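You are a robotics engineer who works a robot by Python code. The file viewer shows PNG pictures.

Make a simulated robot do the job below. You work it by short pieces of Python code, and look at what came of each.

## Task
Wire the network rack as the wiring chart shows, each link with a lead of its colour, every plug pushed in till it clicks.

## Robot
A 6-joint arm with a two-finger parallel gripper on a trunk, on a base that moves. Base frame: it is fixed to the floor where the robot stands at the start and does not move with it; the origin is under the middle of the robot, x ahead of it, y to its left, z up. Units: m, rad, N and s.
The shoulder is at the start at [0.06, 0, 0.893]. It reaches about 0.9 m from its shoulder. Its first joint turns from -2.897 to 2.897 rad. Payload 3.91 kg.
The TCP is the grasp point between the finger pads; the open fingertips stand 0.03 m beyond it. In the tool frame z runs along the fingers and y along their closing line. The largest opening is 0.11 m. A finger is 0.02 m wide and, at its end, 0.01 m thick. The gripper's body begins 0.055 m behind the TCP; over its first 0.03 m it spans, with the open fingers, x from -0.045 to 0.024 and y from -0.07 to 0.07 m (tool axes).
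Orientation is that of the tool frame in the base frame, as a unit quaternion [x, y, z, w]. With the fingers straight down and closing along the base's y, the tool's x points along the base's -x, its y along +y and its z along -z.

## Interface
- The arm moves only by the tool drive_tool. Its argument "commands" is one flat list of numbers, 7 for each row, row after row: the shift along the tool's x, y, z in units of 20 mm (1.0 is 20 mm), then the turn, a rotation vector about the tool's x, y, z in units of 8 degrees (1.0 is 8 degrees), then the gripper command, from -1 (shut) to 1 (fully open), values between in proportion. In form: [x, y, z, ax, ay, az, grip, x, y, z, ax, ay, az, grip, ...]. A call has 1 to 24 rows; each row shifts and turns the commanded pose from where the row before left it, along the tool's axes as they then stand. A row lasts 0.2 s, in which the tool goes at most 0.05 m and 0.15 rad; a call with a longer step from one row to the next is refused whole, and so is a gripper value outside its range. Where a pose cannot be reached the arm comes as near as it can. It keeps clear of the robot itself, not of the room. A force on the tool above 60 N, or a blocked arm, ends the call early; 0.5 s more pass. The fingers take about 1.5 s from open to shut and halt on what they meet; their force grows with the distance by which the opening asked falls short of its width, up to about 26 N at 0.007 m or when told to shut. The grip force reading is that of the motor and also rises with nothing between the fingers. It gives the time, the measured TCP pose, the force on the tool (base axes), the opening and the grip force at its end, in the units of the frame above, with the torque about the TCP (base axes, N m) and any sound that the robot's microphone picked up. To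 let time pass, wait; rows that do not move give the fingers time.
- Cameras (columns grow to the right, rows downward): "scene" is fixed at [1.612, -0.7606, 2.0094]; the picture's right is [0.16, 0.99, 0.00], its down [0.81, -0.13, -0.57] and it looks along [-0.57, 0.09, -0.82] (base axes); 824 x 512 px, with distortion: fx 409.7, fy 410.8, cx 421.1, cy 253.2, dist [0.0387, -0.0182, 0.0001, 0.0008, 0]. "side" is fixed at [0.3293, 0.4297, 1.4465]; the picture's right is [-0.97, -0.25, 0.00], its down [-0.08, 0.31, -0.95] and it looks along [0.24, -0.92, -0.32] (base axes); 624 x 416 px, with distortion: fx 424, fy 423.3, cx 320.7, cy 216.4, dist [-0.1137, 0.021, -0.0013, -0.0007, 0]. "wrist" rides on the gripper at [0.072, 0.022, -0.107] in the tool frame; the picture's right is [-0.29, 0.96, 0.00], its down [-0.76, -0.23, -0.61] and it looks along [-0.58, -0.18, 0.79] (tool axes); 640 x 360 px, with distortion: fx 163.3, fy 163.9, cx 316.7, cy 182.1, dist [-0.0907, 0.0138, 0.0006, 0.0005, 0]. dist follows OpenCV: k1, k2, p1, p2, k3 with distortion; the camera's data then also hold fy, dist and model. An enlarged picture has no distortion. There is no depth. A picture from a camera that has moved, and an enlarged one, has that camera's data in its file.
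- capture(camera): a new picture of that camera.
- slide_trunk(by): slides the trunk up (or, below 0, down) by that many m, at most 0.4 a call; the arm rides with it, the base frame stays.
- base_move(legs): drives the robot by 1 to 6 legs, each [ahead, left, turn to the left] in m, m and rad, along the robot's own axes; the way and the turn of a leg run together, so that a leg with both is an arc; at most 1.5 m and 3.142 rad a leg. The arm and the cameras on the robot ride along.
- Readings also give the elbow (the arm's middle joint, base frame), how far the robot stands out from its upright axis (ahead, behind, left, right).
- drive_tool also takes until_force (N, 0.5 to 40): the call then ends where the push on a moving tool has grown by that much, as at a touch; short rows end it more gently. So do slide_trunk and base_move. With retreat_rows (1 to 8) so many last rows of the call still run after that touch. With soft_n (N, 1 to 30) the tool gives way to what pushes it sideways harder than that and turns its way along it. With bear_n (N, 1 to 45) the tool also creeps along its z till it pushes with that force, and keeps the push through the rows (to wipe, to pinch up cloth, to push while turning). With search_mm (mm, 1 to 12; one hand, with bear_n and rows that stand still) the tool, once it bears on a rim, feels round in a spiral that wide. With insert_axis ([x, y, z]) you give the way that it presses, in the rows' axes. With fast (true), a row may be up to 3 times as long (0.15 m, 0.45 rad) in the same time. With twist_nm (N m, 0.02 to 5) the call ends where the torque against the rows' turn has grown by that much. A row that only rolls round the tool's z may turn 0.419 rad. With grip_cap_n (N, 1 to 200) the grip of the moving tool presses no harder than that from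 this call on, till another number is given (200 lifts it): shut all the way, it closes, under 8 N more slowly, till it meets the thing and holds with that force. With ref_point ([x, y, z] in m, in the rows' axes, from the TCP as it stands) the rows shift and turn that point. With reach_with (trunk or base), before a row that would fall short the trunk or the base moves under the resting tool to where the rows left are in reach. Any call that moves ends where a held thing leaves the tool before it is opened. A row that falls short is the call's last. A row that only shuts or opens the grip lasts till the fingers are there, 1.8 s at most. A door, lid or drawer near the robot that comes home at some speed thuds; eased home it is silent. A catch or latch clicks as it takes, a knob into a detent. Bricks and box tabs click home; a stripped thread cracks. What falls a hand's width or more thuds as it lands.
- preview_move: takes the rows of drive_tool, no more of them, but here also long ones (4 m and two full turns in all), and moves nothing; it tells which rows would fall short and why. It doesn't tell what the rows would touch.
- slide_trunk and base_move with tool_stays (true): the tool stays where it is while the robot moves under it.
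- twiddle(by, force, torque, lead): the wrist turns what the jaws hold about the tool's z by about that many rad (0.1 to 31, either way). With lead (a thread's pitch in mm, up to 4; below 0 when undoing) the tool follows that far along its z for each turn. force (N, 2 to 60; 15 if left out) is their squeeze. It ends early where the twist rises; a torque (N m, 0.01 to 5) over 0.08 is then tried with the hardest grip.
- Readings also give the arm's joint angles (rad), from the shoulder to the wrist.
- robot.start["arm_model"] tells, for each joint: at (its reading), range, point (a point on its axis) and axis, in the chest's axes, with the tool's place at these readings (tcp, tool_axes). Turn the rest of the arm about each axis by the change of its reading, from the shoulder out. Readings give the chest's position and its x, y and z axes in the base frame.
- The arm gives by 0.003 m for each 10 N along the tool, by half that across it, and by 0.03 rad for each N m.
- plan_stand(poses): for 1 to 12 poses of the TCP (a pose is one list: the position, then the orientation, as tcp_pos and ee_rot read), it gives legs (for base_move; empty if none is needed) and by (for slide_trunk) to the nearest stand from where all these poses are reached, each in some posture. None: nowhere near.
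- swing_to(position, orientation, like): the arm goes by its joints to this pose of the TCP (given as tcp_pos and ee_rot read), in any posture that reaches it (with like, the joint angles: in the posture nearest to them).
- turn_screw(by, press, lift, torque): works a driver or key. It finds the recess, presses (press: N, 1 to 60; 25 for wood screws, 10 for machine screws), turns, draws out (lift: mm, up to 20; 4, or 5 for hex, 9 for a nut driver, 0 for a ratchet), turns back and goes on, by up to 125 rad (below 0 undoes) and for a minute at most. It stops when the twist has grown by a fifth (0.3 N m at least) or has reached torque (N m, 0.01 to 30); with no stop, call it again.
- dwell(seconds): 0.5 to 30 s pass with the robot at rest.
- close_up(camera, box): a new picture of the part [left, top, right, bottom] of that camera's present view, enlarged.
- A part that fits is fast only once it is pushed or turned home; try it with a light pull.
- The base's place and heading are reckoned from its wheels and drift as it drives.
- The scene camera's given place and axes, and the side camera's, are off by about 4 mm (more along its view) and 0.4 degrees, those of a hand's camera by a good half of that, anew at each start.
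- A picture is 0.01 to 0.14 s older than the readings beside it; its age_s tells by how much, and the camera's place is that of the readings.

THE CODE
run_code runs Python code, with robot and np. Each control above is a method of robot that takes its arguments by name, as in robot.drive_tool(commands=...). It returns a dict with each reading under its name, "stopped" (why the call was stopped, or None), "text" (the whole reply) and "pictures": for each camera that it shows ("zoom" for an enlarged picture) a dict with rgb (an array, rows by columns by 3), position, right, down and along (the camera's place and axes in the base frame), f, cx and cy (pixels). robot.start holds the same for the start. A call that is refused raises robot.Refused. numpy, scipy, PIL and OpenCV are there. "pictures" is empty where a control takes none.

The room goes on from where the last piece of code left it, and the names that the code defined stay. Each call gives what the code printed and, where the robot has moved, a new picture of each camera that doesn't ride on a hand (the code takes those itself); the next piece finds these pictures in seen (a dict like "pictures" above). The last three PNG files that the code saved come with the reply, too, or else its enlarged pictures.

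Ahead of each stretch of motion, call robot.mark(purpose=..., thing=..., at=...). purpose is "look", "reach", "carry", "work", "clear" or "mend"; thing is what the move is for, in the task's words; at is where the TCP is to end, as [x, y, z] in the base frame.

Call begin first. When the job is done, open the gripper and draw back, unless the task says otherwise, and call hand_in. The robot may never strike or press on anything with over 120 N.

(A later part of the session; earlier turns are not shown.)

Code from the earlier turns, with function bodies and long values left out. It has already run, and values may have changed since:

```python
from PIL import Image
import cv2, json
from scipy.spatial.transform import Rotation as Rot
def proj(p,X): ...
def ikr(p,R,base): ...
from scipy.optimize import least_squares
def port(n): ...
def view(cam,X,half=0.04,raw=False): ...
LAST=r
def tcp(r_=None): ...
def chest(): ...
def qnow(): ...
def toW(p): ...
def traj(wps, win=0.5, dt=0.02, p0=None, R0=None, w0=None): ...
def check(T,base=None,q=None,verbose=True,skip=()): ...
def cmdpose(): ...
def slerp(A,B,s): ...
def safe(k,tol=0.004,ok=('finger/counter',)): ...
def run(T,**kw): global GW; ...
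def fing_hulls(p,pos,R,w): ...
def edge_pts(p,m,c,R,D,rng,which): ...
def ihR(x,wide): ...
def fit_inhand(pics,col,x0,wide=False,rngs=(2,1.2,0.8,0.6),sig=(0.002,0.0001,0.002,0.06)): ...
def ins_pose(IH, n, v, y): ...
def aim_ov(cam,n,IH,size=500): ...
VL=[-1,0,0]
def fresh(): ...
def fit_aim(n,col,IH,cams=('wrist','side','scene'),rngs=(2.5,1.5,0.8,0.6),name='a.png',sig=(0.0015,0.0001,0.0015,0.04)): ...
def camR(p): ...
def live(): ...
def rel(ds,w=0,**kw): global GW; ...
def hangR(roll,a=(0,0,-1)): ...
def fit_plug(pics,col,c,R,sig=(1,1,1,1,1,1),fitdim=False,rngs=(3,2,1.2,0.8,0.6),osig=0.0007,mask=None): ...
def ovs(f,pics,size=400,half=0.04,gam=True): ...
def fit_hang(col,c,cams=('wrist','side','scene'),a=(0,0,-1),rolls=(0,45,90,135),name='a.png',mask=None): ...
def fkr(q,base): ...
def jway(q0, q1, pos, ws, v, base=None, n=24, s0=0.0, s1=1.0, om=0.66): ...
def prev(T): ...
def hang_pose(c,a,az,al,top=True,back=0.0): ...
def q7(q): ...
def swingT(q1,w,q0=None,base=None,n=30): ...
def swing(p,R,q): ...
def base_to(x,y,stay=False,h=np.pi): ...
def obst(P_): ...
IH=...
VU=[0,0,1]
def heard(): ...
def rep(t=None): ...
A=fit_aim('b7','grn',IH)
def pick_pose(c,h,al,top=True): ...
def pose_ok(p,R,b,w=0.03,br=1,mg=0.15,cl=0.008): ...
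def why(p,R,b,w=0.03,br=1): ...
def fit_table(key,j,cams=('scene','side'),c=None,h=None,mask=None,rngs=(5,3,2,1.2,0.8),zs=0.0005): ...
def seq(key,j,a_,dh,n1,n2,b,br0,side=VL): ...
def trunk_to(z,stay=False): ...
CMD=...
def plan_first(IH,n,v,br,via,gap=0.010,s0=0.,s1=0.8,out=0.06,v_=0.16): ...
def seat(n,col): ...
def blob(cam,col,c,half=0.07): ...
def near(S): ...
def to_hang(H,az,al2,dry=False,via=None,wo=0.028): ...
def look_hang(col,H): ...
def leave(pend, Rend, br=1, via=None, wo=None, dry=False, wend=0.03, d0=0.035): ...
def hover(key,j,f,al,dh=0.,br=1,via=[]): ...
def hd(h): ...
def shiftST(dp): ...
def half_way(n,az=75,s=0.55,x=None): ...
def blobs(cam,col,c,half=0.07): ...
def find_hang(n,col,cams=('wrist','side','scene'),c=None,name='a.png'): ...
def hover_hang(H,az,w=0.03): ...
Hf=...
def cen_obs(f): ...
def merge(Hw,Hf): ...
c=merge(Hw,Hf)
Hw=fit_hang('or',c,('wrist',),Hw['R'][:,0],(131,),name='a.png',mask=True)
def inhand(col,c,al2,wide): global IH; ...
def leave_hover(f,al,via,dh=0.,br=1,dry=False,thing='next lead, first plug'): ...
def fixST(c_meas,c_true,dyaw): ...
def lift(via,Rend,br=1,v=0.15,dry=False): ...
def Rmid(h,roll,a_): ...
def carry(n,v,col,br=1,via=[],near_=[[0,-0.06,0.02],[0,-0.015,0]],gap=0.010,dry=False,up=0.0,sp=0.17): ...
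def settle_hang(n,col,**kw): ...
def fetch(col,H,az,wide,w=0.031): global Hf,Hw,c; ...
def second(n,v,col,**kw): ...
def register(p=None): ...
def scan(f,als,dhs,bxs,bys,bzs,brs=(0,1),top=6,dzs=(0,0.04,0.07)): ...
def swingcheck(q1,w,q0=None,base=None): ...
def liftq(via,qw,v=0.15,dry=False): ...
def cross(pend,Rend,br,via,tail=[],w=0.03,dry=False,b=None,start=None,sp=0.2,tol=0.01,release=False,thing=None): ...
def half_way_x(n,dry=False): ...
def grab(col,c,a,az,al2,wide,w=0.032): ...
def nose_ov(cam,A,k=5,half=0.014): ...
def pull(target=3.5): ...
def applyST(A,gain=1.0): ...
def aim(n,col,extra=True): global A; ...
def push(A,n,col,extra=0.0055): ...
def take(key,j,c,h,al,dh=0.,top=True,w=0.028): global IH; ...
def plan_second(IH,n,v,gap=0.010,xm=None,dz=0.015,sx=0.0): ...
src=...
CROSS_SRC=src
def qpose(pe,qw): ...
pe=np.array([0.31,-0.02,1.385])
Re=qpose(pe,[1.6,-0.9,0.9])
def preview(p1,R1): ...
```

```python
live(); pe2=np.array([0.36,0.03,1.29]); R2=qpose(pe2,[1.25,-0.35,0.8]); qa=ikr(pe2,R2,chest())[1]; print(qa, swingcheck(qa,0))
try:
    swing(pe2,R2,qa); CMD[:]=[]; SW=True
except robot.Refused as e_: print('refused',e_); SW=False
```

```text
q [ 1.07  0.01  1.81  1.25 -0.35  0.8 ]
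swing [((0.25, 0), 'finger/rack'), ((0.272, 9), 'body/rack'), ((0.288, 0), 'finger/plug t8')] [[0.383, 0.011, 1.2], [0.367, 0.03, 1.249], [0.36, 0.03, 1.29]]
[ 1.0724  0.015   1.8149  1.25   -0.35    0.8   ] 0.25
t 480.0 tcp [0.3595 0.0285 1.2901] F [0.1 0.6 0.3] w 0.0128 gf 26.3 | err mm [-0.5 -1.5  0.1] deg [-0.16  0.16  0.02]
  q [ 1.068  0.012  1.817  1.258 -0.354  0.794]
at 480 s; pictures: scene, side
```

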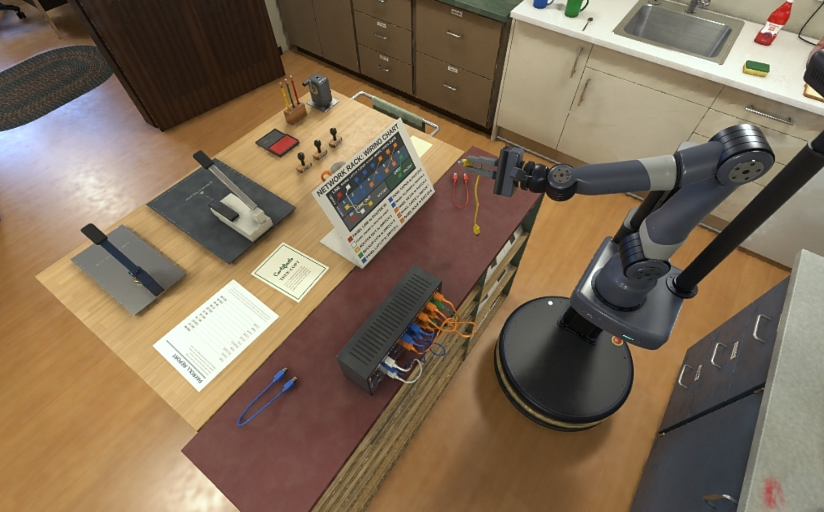

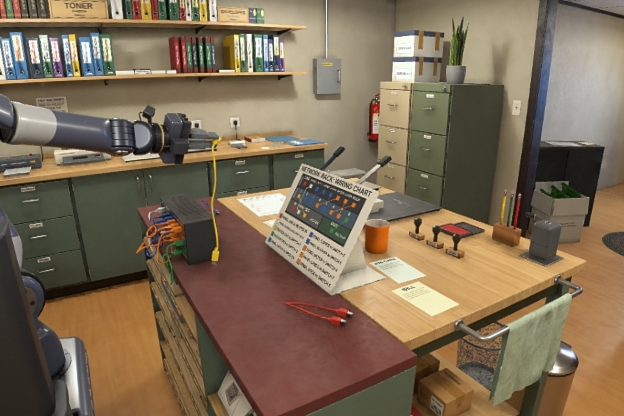

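```python
p0,R0=live(); q0=qnow()
T=traj(jway(q0,np.r_[q0[:3],[1.6,-0.9,0.9]],[p0,[0.30,0.0,1.385]],(0,0),0.16,om=0.68,n=10),win=0.4); k=check(T)
if safe(k):
    run(T)
    if not LAST['stopped']:
        base_to(0.205,-0.445)
        carry('m1',VL,'yel',br=1,via=[[-0.17,-0.11,1.37],[-0.19,-0.13,1.15]],near_=[[-0.025,-0.055,0.02],[0,-0.015,0]],gap=0.018)
```

```text
rows 7 limit margin 0.84 max dq 0.12 min|j5| 0.35 q end [ 0.74  0.07  1.53  1.6  -0.9   0.9 ] 
  clear [((0.2853, 0), 'body/rack'), ((0.3121, 0), 'finger/rack'), ((0.318, 0), 'body/plug t8'), ((0.3413, 0), 'body/plug t7'), ((0.3479, 7), 'upper/cabinet')]
t 486.6 tcp [0.3027 0.0001 1.3851] F [-0.8  0.1 -0.7] w 0.0128 gf 26.3 | err mm [2.7 0.1 0.1] deg [ 0.32 -0.09 -0.03]
t 489.1 tcp [-0.0936 -0.0219  1.384 ] F [0.2 0.6 0. ] w 0.0128 gf 26.1
  base [ 0.199 -0.444 -3.137  1.069] q [ 0.737  0.065  1.539  1.592 -0.897  0.906]
rows 26 limit margin 0.17 max dq 0.10 min|j5| 0.90 q end [ 0.5   1.2   1.28  1.84 -1.78  0.94] 
  clear [((0.0307, 26), 'body/counter'), ((0.0338, 26), 'finger/plug m2'), ((0.0352, 26), 'finger/rack'), ((0.0451, 26), 'finger/plug t2'), ((0.0454, 26), 'finger/plug b2')]
t 495.4 tcp [-0.1602 -0.0646  0.9469] F [-0.2 -0.3  0.1] w 0.0128 gf 26.2 | err mm [-3.2 -1.9 -0.3] deg [-0.15  0.21  0.12]
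aim: tip-port mm [  5.7 -14.8  -1.3] nose dir [0.009 1.    0.003] wide dir [-1.     0.009  0.004] | in hand [-1.3  0.  30.4] 47.5 | tool corr [8.6 3.6 0.7] [ 0.34 -0.03 -0.19] ['t1', 'm1'] [25, 21, 54]
aim: tip-port mm [  5.7 -14.8  -1.2] nose dir [0.01  1.    0.001] wide dir [-1.     0.01   0.004] | in hand [-1.2  0.  30. ] 47.6 | tool corr [0.3 0.2 0.4] [ 0.25 -0.06 -0.14] ['t1', 'm1', 'b1'] [25, 20, 50]
at 499 s; pictures: scene, side, a.png, c.png, b.png
```

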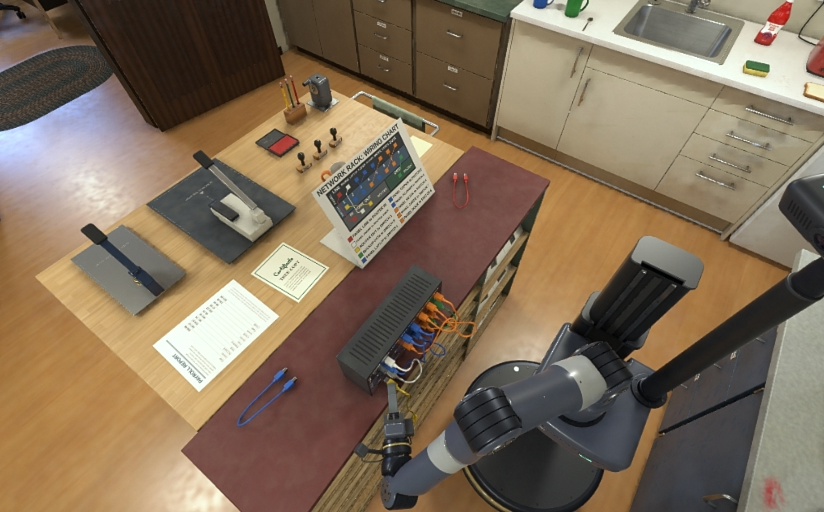

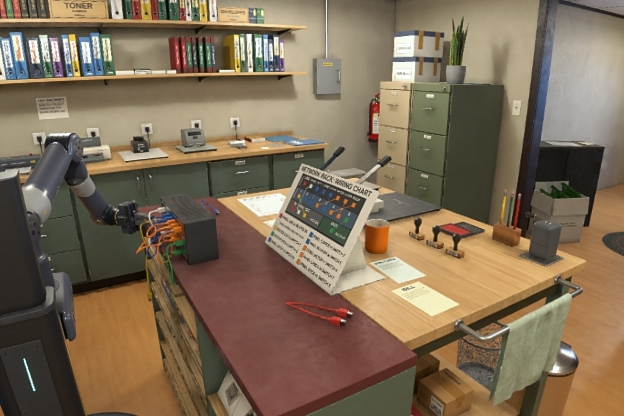

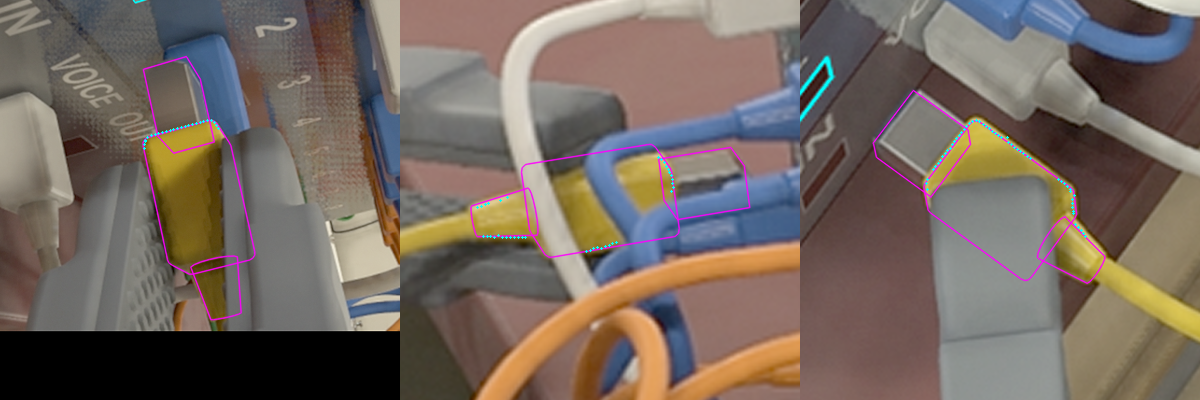

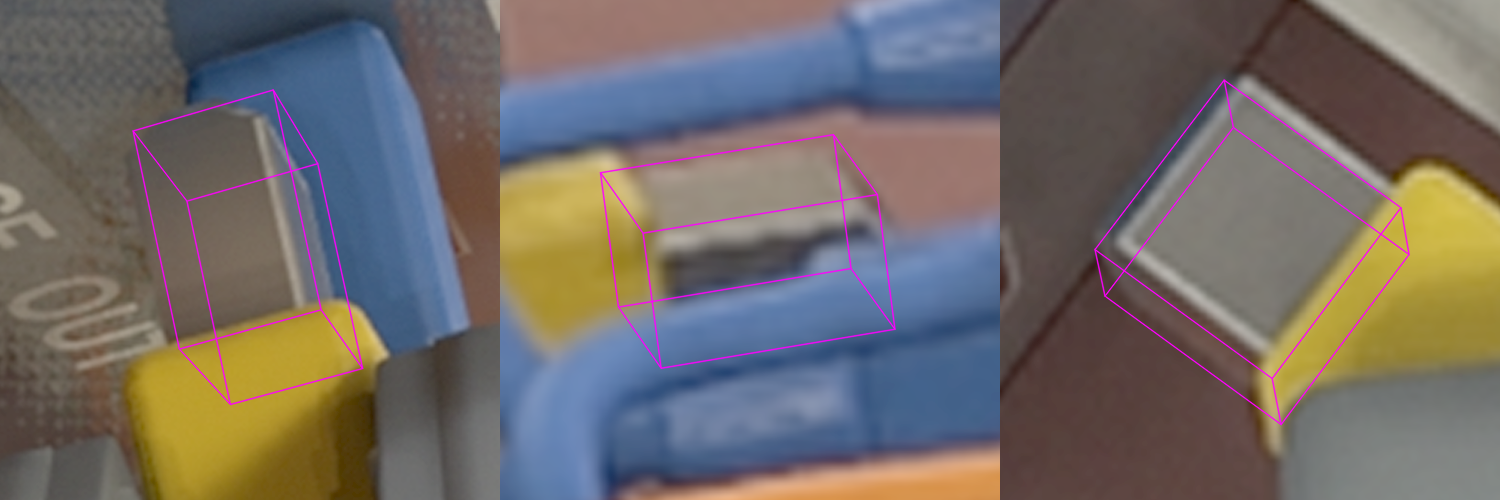

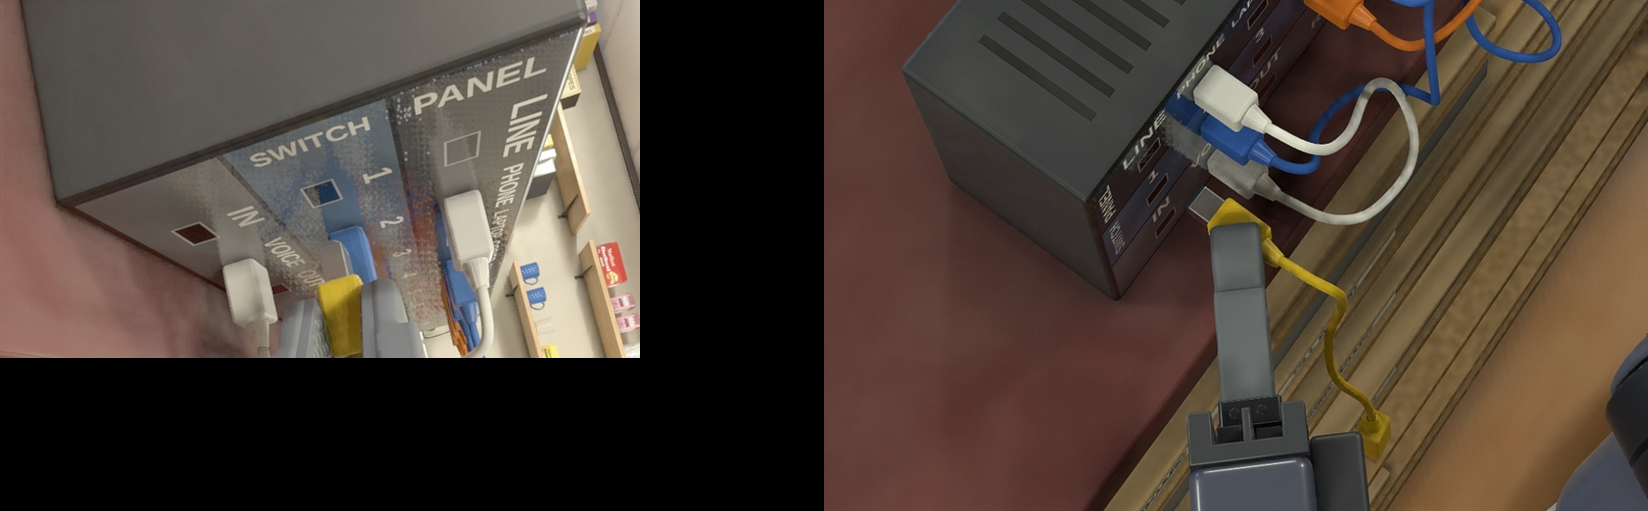

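```python
A['tip']=A['tip']-[0,0,0.0006]
al2=np.radians(36)
if seat('m1','yel'):
    Image.open('a.png').save('c.png')
    if half_way('m1',az=70): H=settle_hang('m1','yel')
```

```text
t 501.9 tcp [-0.1576 -0.0347  0.9472] F [ -3.8 -15.2  -0.2] w 0.0128 gf 25.7 | err mm [-1.1 -9.2 -0.1] deg [ 0.13  0.08 -0.45]
   > heard: snap
t 502.8 tcp [-0.1566 -0.0347  0.9479] F [-6.6  4.  -3.5] w 0.0128 gf 26.6 meanF [-7.2  3.1 -3. ]
aim: tip-port mm [-0.2 12.9  0.8] nose dir [ 0.003  1.    -0.008] wide dir [-1.     0.003 -0.018] | in hand [-1.2  0.  30. ] 47.3 | tool corr [0.4 1.8 0.4] [-0.14 -1.42 -0.08] ['b1'] [25, 0, 45]
SEATED m1 SWITCH 1
rows 17 limit margin 0.21 max dq 0.08 min|j5| 1.15 q end [ 0.24  1.21  1.74  1.71 -1.15  0.21] 
  clear [((0.0056, 0), 'finger/rack'), ((0.0058, 2), 'finger/plug m1'), ((0.0121, 0), 'body/counter'), ((0.0255, 0), 'finger/plug m2'), ((0.0278, 0), 'finger/plug t2')]
t 504.2 tcp [-0.1583 -0.0345  0.948 ] F [0.2 0.1 1.1] w 0.0268 gf 0.0 meanF [ 0.2  1.3 -0.6]
t 508.8 tcp [-0.1594 -0.1821  0.8032] F [-1.1 -0.6  0.4] w 0.0389 gf 0.0 | err mm [-0.6 -2.1  0.3] deg [ 0.45 -0.24 -0.77]
['scene', 'side', 'wrist'] [-0.1132 -0.0648  0.6674]
hang [-0.1127 -0.0653  0.6689] a [-0.09 -0.08 -0.99] wide az 7 rms 0.221 [97, 96, 114]
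hang [-0.1133 -0.0661  0.6697] a [-0.05  0.02 -1.  ] wide az 94 rms 0.348 [72, 96, 109]
centre [-0.1132 -0.0651  0.6691]
at 509 s; pictures: scene, side, c.png, a.png
```

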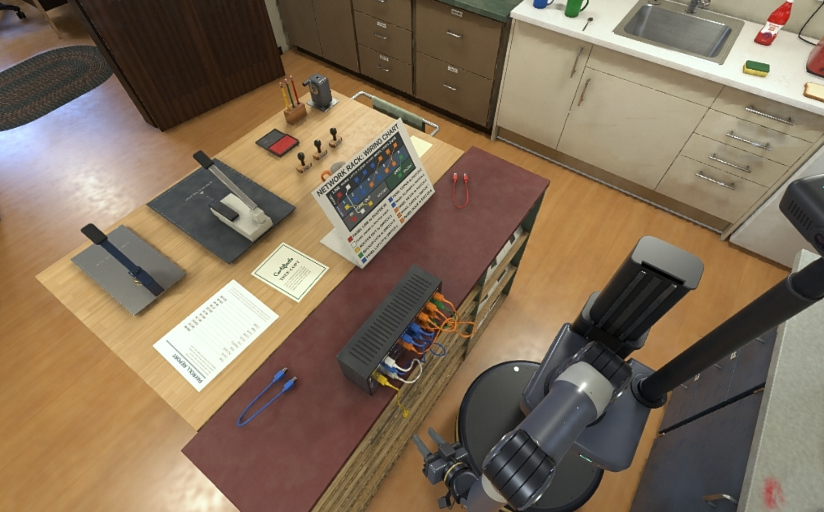

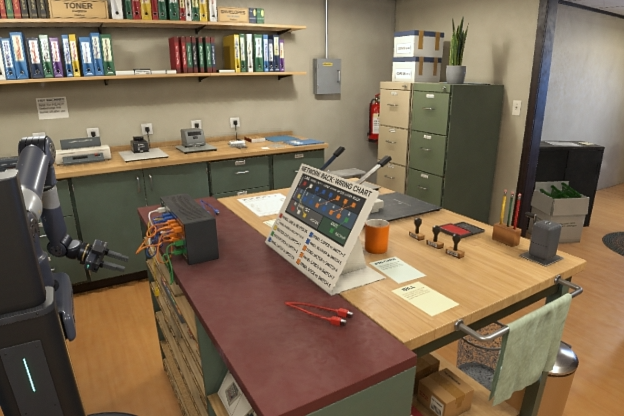

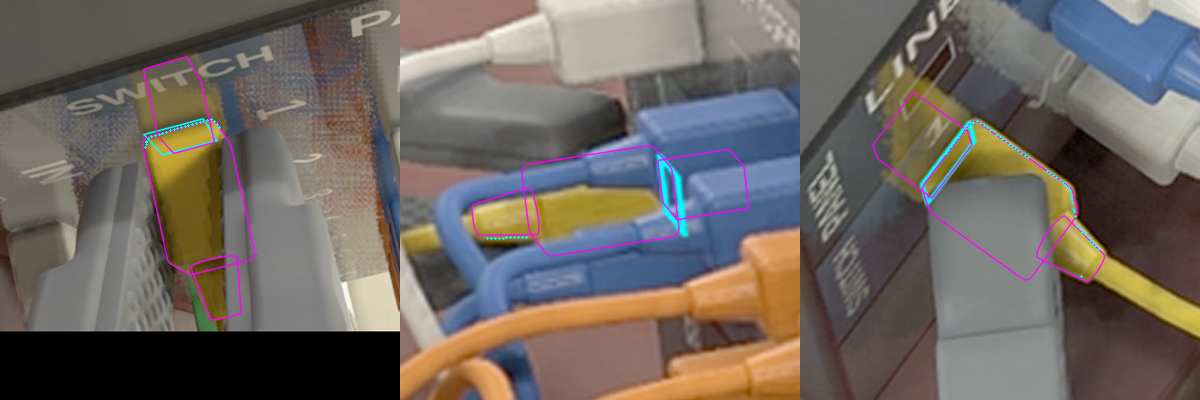

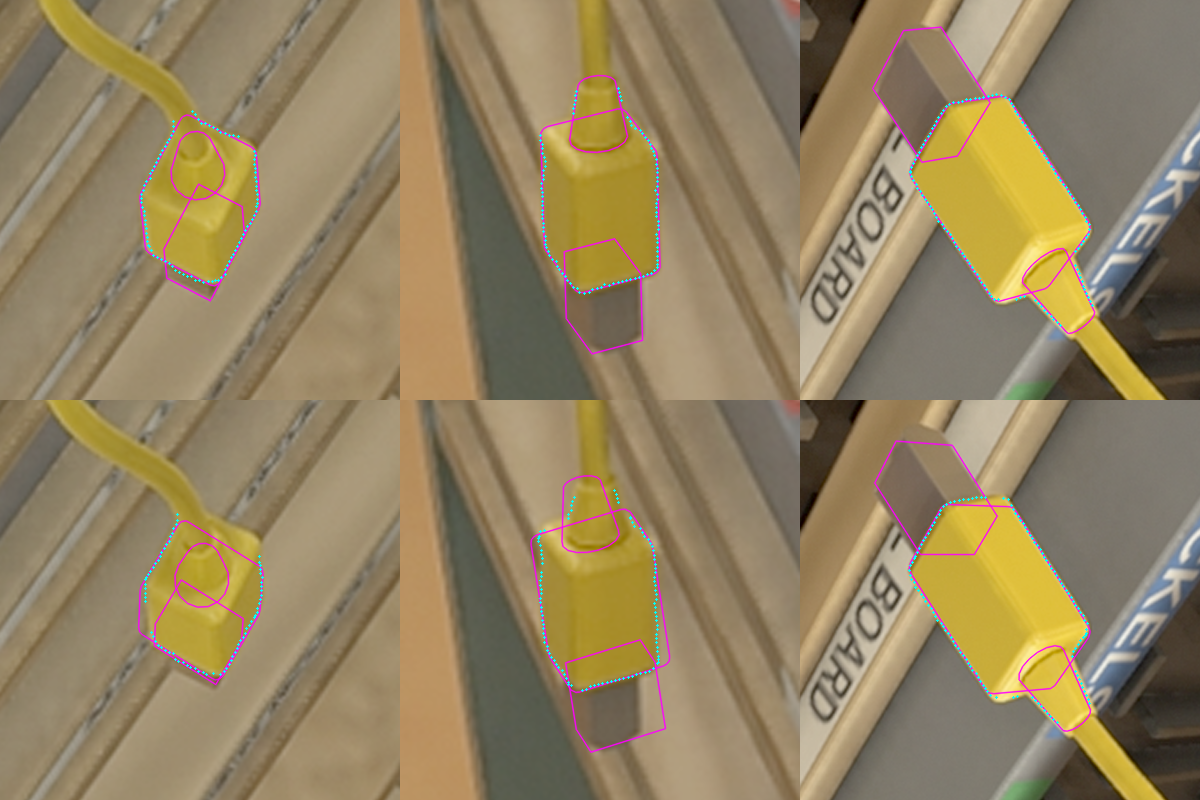

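```python
print(H['az']); b=chest(); print(b)
for az_ in (88,92,97):
  for a_ in (33,36,40,45):
    print(az_,a_,why(*hang_pose(H['c'],H['R'][:,0],np.radians(az_),np.radians(a_)),b),'|',why(*hang_pose(H['c'],H['R'][:,0],np.radians(az_),np.radians(a_),back=0.045),b))
V1=view('scene',[-0.06,-0.06,0.91],0.075); V2=view('side',[-0.06,-0.07,0.90],0.10); V3=view('wrist',[-0.06,-0.07,0.89],0.12)
def mark_pts(V,pts,k=1):
    im=cv2.resize(V['rgb'],None,fx=k,fy=k,interpolation=cv2.INTER_CUBIC)
    for P_ in pts:
        u=proj(V,np.array(P_))[0]*k; cv2.circle(im,(int(u[0]),int(u[1])),3,(255,0,255),-1)
    return im
pts=[port('b3')+[0,-d_,0] for d_ in (0,0.02,0.04,0.06,0.08,0.1,0.12)]
Image.fromarray(mark_pts(V1,pts,2)).save('a.png'); Image.fromarray(mark_pts(V2,pts,2)).save('b.png'); Image.fromarray(mark_pts(V3,pts,2)).save('c.png')
```

```text
7.32545828740165
(np.float64(0.20390999373099167), np.float64(-0.44297435637837324), np.float64(-3.1402900353199548), np.float64(1.0695181151454423))
88 33 [ 0.83  1.26  1.73  0.83 -0.39 -0.05] m0.80 body/counter 0.031 | [ 0.79  1.14  1.84  0.88 -0.39 -0.07] m0.81 body/counter 0.052
88 36 [ 0.81  1.28  1.74  0.8  -0.46 -0.  ] m0.78 body/counter 0.036 | [ 0.77  1.16  1.86  0.85 -0.47 -0.01] m0.80 body/counter 0.060
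88 40 [ 0.78  1.3   1.75  0.79 -0.56  0.04] m0.76 body/counter 0.043 | [ 0.73  1.19  1.87  0.84 -0.57  0.05] m0.78 body/counter 0.069
88 45 [ 0.74  1.34  1.75  0.8  -0.68  0.08] m0.72 body/counter 0.051 | [ 0.68  1.24  1.88  0.85 -0.69  0.11] m0.78 body/counter 0.080
92 33 [ 0.85  1.26  1.74  0.67 -0.4   0.02] m0.80 body/counter 0.031 | [ 0.82  1.14  1.86  0.71 -0.4   0.01] m0.79 body/counter 0.053
92 36 [ 0.83  1.28  1.76  0.66 -0.48  0.06] m0.78 body/counter 0.036 | [ 0.79  1.16  1.88  0.7  -0.48  0.06] m0.77 body/counter 0.060
92 40 [ 0.8   1.31  1.77  0.66 -0.58  0.09] m0.75 body/counter 0.043 | [ 0.75  1.2   1.89  0.7  -0.59  0.11] m0.76 body/counter 0.069
92 45 [ 0.76  1.34  1.78  0.68 -0.7   0.12] m0.72 body/counter 0.051 | [ 0.7   1.25  1.9   0.72 -0.73  0.15] m0.75 body/counter 0.080
97 33 [ 0.88  1.26  1.76  0.5  -0.42  0.09] m0.80 body/counter 0.029 | [ 0.85  1.15  1.89  0.52 -0.42  0.09] m0.77 body/counter 0.051
97 36 [ 0.86  1.28  1.78  0.5  -0.5   0.11] m0.78 body/counter 0.035 | [ 0.82  1.17  1.9   0.52 -0.51  0.12] m0.75 body/counter 0.058
97 40 [ 0.83  1.31  1.79  0.51 -0.6   0.14] m0.75 body/counter 0.041 | [ 0.79  1.2   1.92  0.53 -0.63  0.16] m0.73 body/counter 0.067
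97 45 [ 0.8   1.35  1.8   0.53 -0.73  0.16] m0.71 body/counter 0.049 | [ 0.75  1.26  1.93  0.56 -0.77  0.19] m0.72 body/counter 0.079
at 509 s; pictures: a.png, b.png, c.png
```

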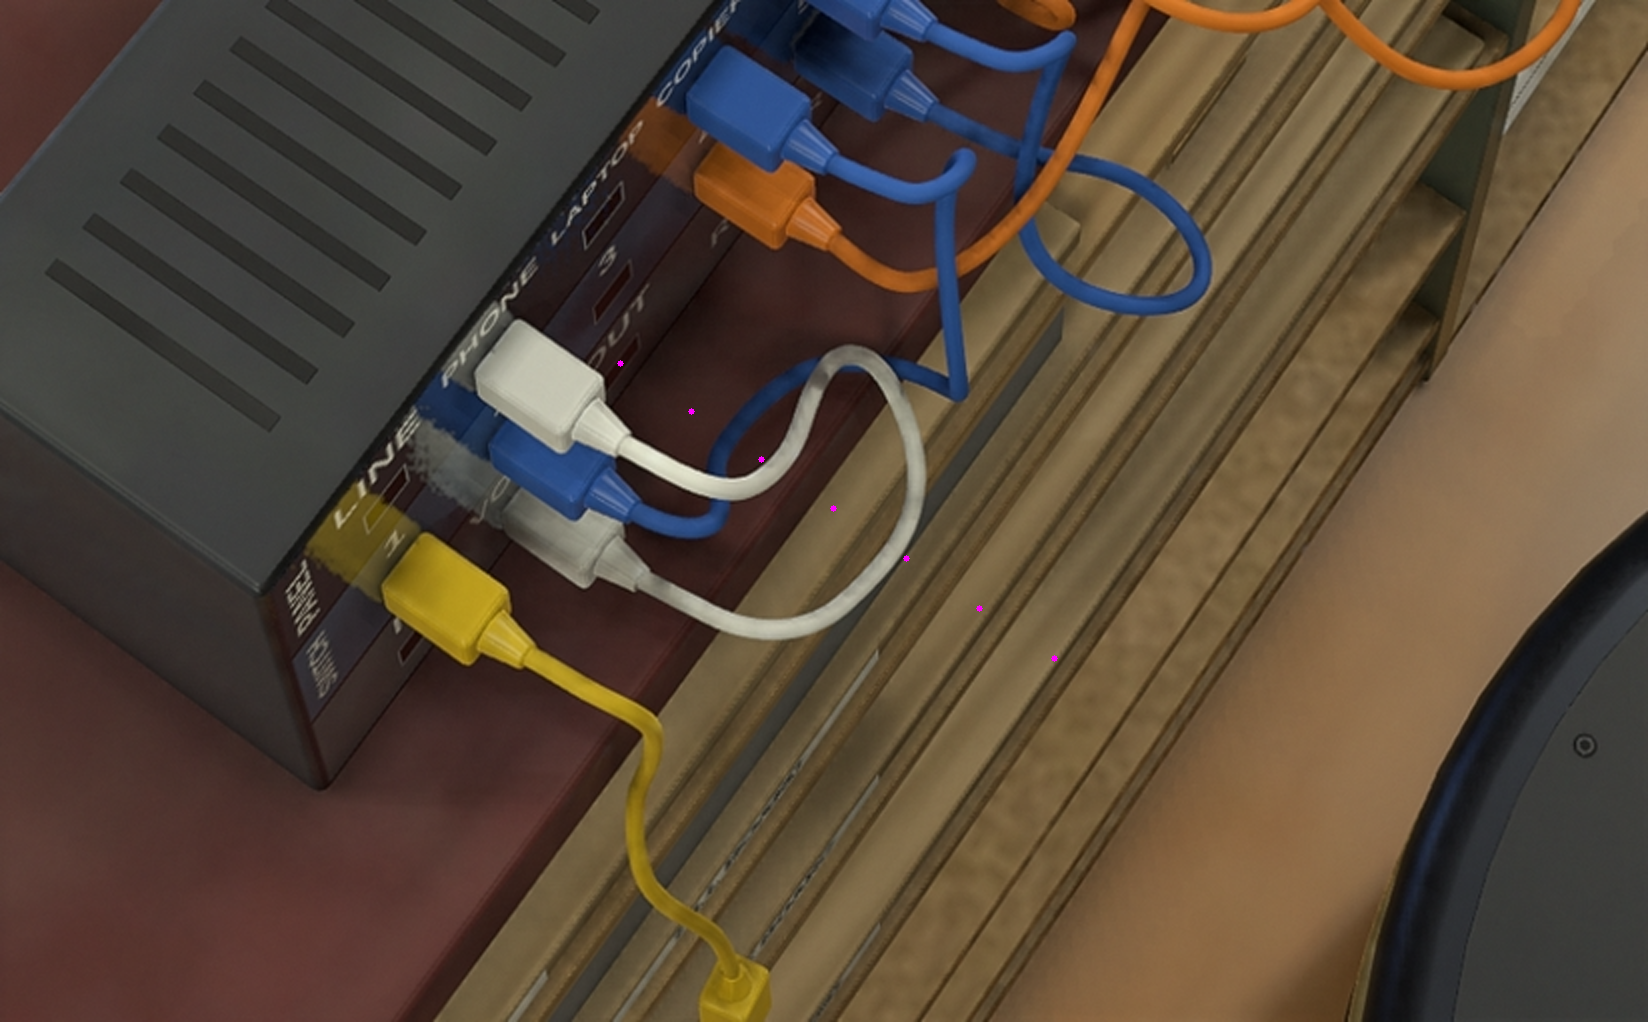

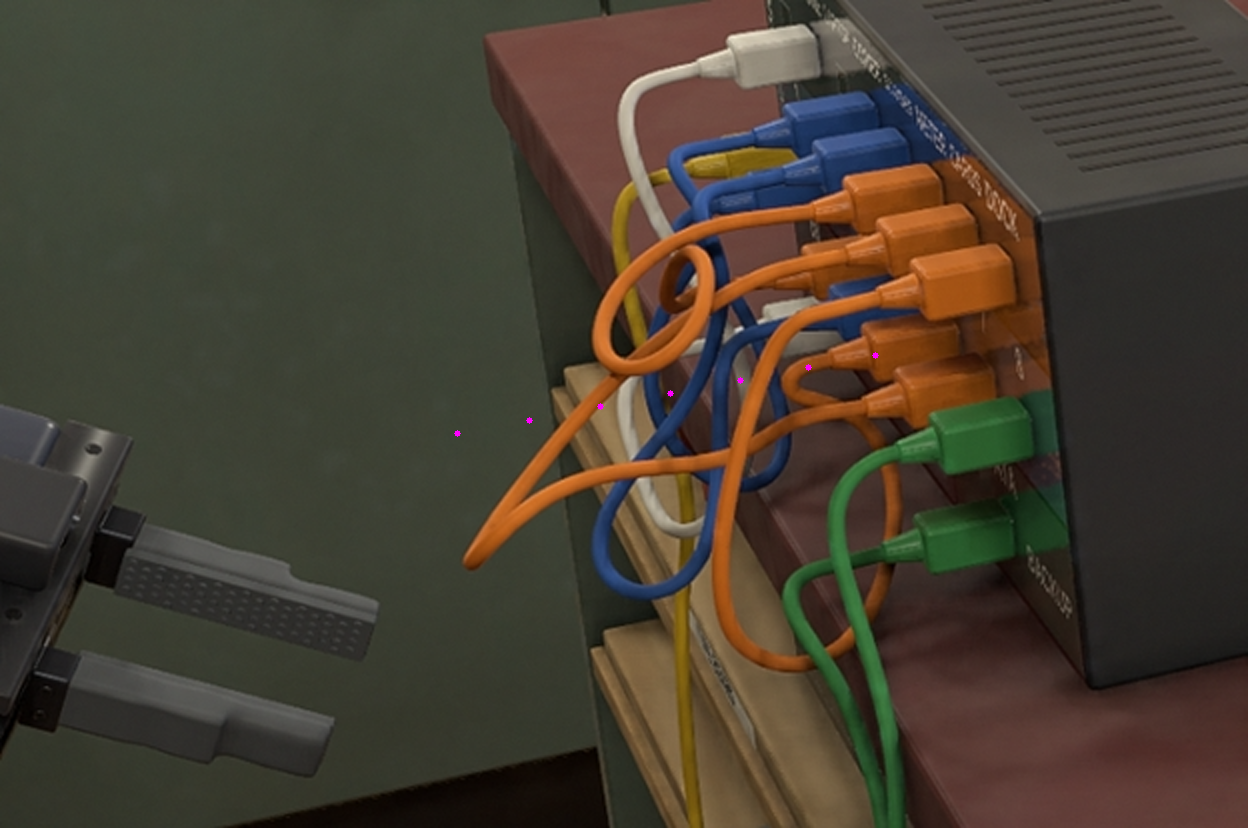

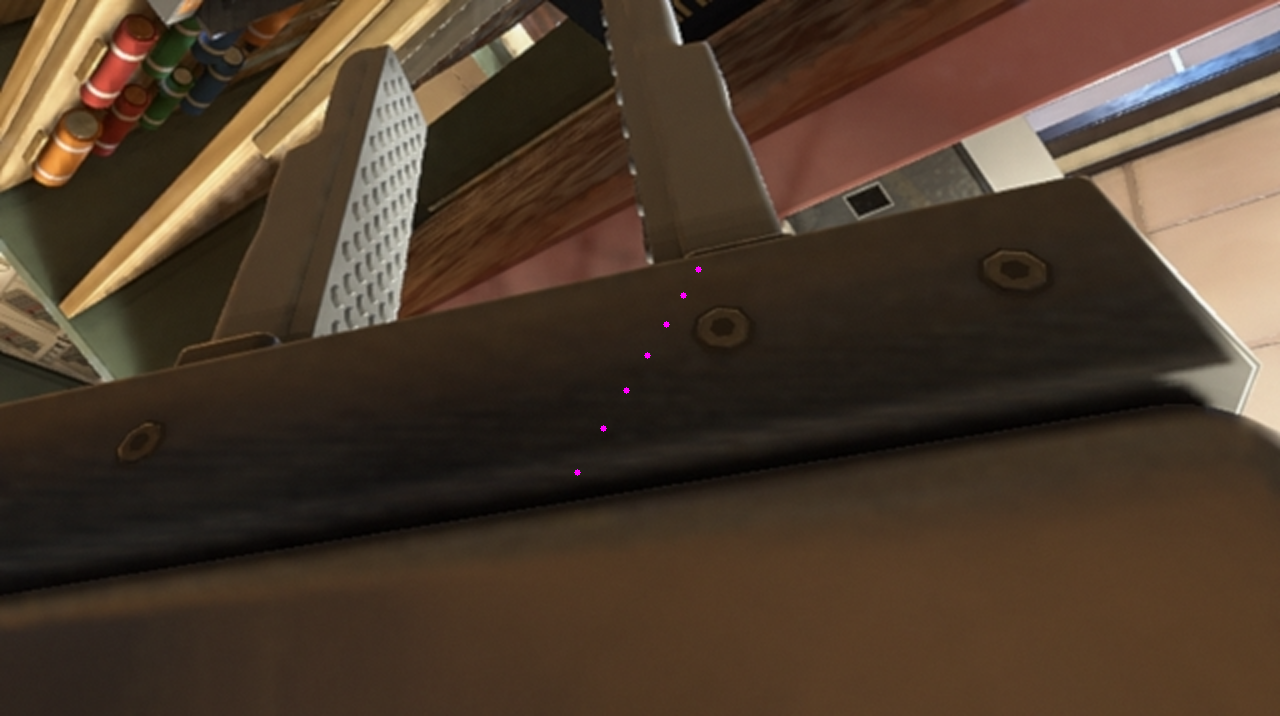

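```python
def dens(P_,n=40):
    P_=np.array(P_,float); return np.concatenate([np.linspace(a,b_,n,endpoint=False) for a,b_ in zip(P_[:-1],P_[1:])])
def ray_(V,u): d=V['right']*(u[0]-V['cx'])/V['f']+V['down']*(u[1]-V['cy'])/V['f']+V['along']; return V['position'],d/np.linalg.norm(d)
def match(P1,P2,k=2):
    Q=dens(P2)/k
    for u in np.array(P1)/k:
        o,d=ray_(V1,u); ts=np.linspace(1.0,1.6,1200); X=o+ts[:,None]*d; uv=proj(V2,X)
        D=np.linalg.norm(uv[:,None]-Q[None],axis=2).min(1); idx=[i for i in range(1,len(D)-1) if D[i]<3 and D[i]<=D[i-1] and D[i]<D[i+1]]
        out=[]
        for i in idx:
            if not out or abs(i-out[-1])>12: out.append(i)
        print(u*k,[np.round(X[i],3).tolist() for i in out])
match([(620,445),(690,480),(740,490),(790,450),(815,390),(850,352),(895,385),(918,470),(890,560),(790,630),(700,608),(640,583)],[(700,68),(640,85),(626,130),(640,190),(665,235),(695,285),(735,335),(748,390),(745,470),(700,530),(650,500),(628,420),(635,380),(700,347),(760,338)])
print()
match([(635,512),(700,530),(720,500),(722,440),(760,395),(810,368),(900,368),(955,392),(950,300),(945,200),(965,160),(920,190),(830,160)],[(720,205),(680,225),(700,260),(740,300),(770,370),(785,440),(760,480),(700,475),(665,440),(650,380),(660,310),(700,240),(690,195),(675,160),(700,148),(755,138)])
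print(port('b3'),port('m3'))
```

```text
[620. 445.] [[-0.096, -0.034, 0.992]]
[690. 480.] [[-0.093, -0.05, 0.99], [-0.072, -0.031, 0.911]]
[740. 490.] [[-0.086, -0.057, 0.98], [-0.072, -0.046, 0.929], [-0.068, -0.042, 0.912], [-0.063, -0.038, 0.893]]
[790. 450.] [[-0.071, -0.059, 0.972], [-0.066, -0.055, 0.954], [-0.055, -0.047, 0.917], [-0.048, -0.041, 0.891]]
[815. 390.] [[-0.062, -0.06, 0.99], [-0.046, -0.047, 0.933], [-0.042, -0.045, 0.922], [-0.038, -0.041, 0.907]]
[850. 352.] [[-0.052, -0.062, 0.992], [-0.036, -0.05, 0.939], [-0.031, -0.047, 0.925], [-0.027, -0.043, 0.91]]
[895. 385.] [[-0.032, -0.059, 0.924], [-0.02, -0.051, 0.886]]
[918. 470.] [[-0.041, -0.073, 0.913], [-0.03, -0.065, 0.873]]
[890. 560.] [[-0.051, -0.071, 0.873]]
[790. 630.] [[-0.083, -0.067, 0.897], [-0.073, -0.058, 0.855]]
[700. 608.] [[-0.092, -0.048, 0.902], [-0.082, -0.039, 0.863]]
[640. 583.] [[-0.113, -0.051, 0.977], [-0.096, -0.035, 0.907], [-0.095, -0.033, 0.9]]

[635. 512.] [[-0.098, -0.038, 0.964], [-0.094, -0.034, 0.947]]
[700. 530.] [[-0.089, -0.047, 0.945], [-0.086, -0.045, 0.934], [-0.07, -0.031, 0.872]]
[720. 500.] [[-0.082, -0.048, 0.947], [-0.079, -0.045, 0.938], [-0.063, -0.031, 0.876]]
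[722. 440.] [[-0.077, -0.046, 0.97], [-0.072, -0.042, 0.953], [-0.065, -0.035, 0.926], [-0.063, -0.034, 0.92], [-0.061, -0.032, 0.913], [-0.059, -0.031, 0.907]]
[760. 395.] [[-0.065, -0.047, 0.974], [-0.06, -0.043, 0.957], [-0.053, -0.037, 0.931], [-0.05, -0.035, 0.922], [-0.048, -0.033, 0.915]]
[810. 368.] [[-0.05, -0.049, 0.959], [-0.048, -0.048, 0.953], [-0.045, -0.046, 0.944], [-0.03, -0.034, 0.893]]
[900. 368.] [[-0.033, -0.062, 0.942], [-0.017, -0.05, 0.889]]
[955. 392.] [[-0.022, -0.07, 0.915], [-0.018, -0.067, 0.9]]
[950. 300.] [[-0.016, -0.064, 0.949], [0.001, -0.052, 0.895]]
[945. 200.] [[-0.006, -0.055, 0.974], [-0.0, -0.051, 0.957], [0.014, -0.042, 0.916]]
[965. 160.] [[-0.003, -0.058, 0.994], [0.0, -0.056, 0.986], [0.003, -0.054, 0.978], [0.011, -0.049, 0.955], [0.013, -0.048, 0.949], [0.017, -0.045, 0.938], [0.019, -0.044, 0.932]]
[920. 190.] [[-0.013, -0.053, 0.992], [-0.008, -0.05, 0.976]]
[830. 160.] [[-0.019, -0.033, 0.992]]
[-0.0569  0.      0.9035] [-0.0569  0.      0.9475]
at 509 s; pictures: none, as the robot has not moved
```

```python
def fetch(col,H,az,wide,w=0.031):
    global Hw,Hf,c
    if not hover_hang(H,az,w): return False
    Hw,Hf=look_hang(col,H); c=merge(Hw,Hf); Image.open('a.png').save('b.png')
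    want=Hw['az']+(90 if wide else 0); d=(want-np.degrees(az)+90)%180-90; print('roll off by %.0f'%d)
    if np.linalg.norm(c-Hf['ct'])>0.006 or abs(d)>12: print('check first'); return False
    a=(H['R'][:,0]+Hf['R'][:,0])/2
    return grab(col,c,a,az+np.radians(d*0.6),al2,wide,w=w)
al2=np.radians(37)
ok=fetch('yel',H,np.radians(96),True); print(ok)
print('angle from hanging fit',np.degrees(np.arccos(H['R'][:,0]@tcp()[1][:,2])))
```

```text
rows 9 limit margin 0.72 max dq 0.18 min|j5| 0.53 q end [ 0.81  1.18  1.9   0.56 -0.53  0.12] 
  clear [((0.0443, 9), 'finger/counter'), ((0.0606, 9), 'body/counter'), ((0.1062, 9), 'body/plug b2'), ((0.1184, 9), 'forearm/counter'), ((0.1189, 9), 'body/rack')]
t 512.2 tcp [-0.1015 -0.1107  0.7309] F [ 0.3 -0.3  0.1] w 0.0310 gf 0.0 | err mm [ 1.4 -5.2  1.3] deg [-0.5   0.15  0.01]
hang [-0.1142 -0.0647  0.6679] a [-0.11 -0.07 -0.99] wide az 7 rms 0.251 [93, 96]
hang [-0.1129 -0.0667  0.6699] a [-0.1  -0.12 -0.99] wide az 10 rms 0.082 [106]
fixed [-0.1136 -0.0649  0.669 ] [array([ 0.3, -0.1]), array([0.3, 0.2])] merged [-0.1129 -0.065   0.6688] shift [ 0.7 -0.1 -0.2]
roll off by 4
rows 6 limit margin 0.74 max dq 0.05 min|j5| 0.53 q end [ 0.86  1.29  1.79  0.45 -0.54  0.15] 
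  clear [((0.0193, 6), 'finger/counter'), ((0.0359, 6), 'body/counter'), ((0.0929, 6), 'forearm/counter'), ((0.108, 0), 'body/plug b2'), ((0.1147, 6), 'forearm/plug b2')]
t 514.5 tcp [-0.1087 -0.0831  0.6924] F [-0.1 -0.3  0.7] w 0.0310 gf 0.0 | err mm [-0.7 -1.8  0.7] deg [ 0.43  0.11 -0.43]
t 515.2 tcp [-0.1088 -0.0826  0.6929] F [-0.1 -0.3 -0. ] w 0.0149 gf 26.0 meanF [ 0.1  0.2 -0.3]
prior [-1.6  0.  28.8]
in hand mm [-1.29 -0.41 28.74] deg 38.8 cam offsets [ 0.  -0.   0.   0.3  0.2 -0.6 -0.   0.2  0. ] [27, 9, 21]
True
angle from hanging fit 37.40552144854983
at 515 s; pictures: scene, side, b.png, a.png
```

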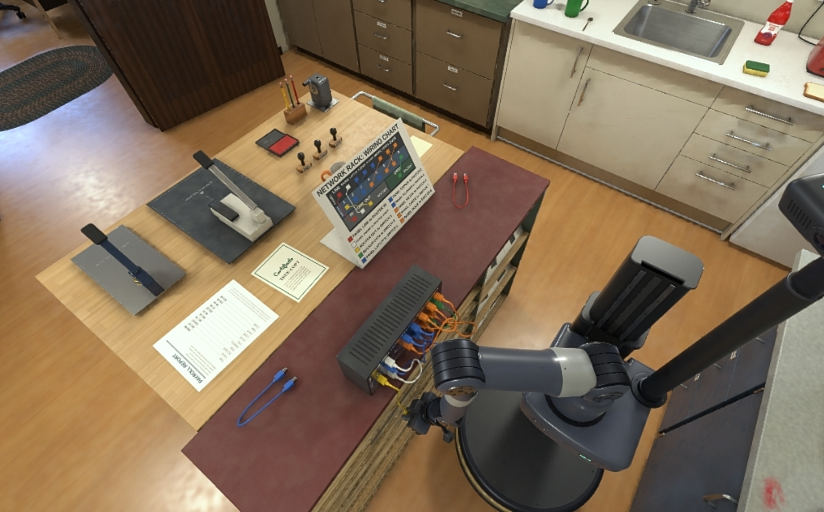

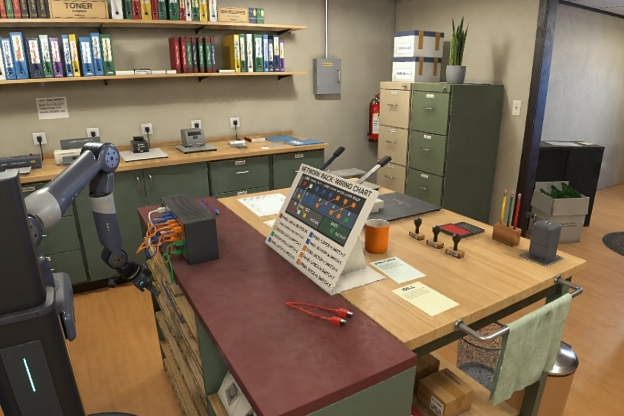

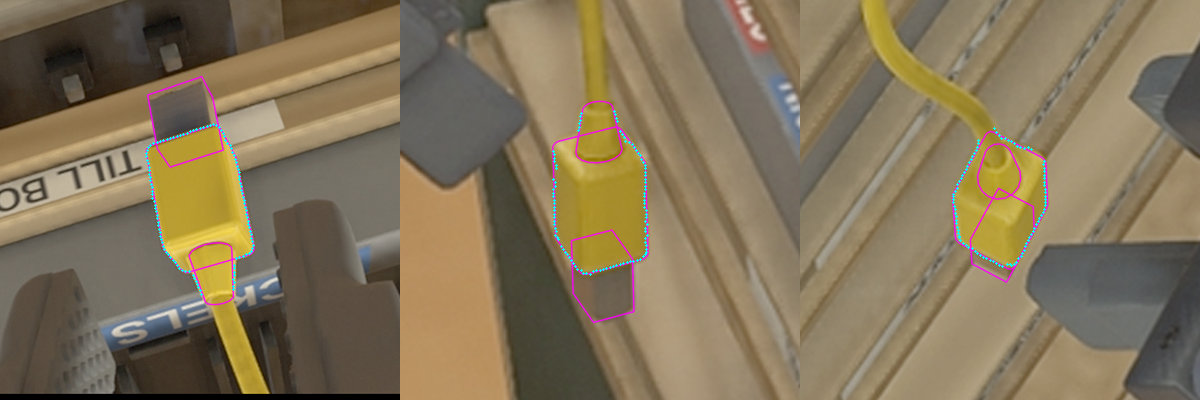

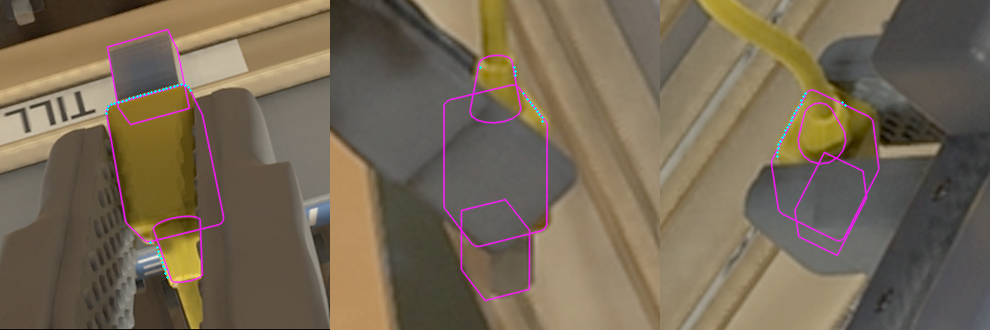

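```python
IH['x'][1]=0; IH['x'][3]=np.radians(38)
second('b3',VU,'yel',xm=-0.062,dz=0.004,gap=0.045)
```

```text
rows 32 limit margin 0.19 max dq 0.12 min|j5| 0.54 q end [ 0.76  0.66  2.16  1.07 -0.72  2.78] 
  clear [((0.0224, 0), 'finger/counter'), ((0.0373, 0), 'body/counter'), ((0.0376, 32), 'finger/plug b2'), ((0.0492, 32), 'finger/plug m2'), ((0.0492, 32), 'finger/plug m4')]
t 522.5 tcp [-0.0531 -0.0916  0.9234] F [ 0.6  0.  -0.4] w 0.0150 gf 25.5 | err mm [3.8 0.4 1.5] deg [ 0.2   0.16 -0.16]
aim: tip-port mm [  3.6 -42.4   2. ] nose dir [0.022 0.999 0.027] wide dir [ 1.    -0.022  0.002] | in hand [-0.6 -0.1 27.5] 39.4 | tool corr [-0.7  1.5 -0.7] [-0.11 -0.2  -1.03] ['m3', 'b1', 'b3'] [26, 12, 50]
aim: tip-port mm [  3.5 -42.4   2. ] nose dir [0.023 0.999 0.027] wide dir [ 1.    -0.023  0.001] | in hand [-0.5 -0.1 27.4] 39.4 | tool corr [-0.1  0.1 -0.5] [-0.14 -0.17 -0.02] ['m3', 'b1', 'b3'] [26, 11, 49]
at 522 s; pictures: scene, side, a.png, c.png, b.png
```

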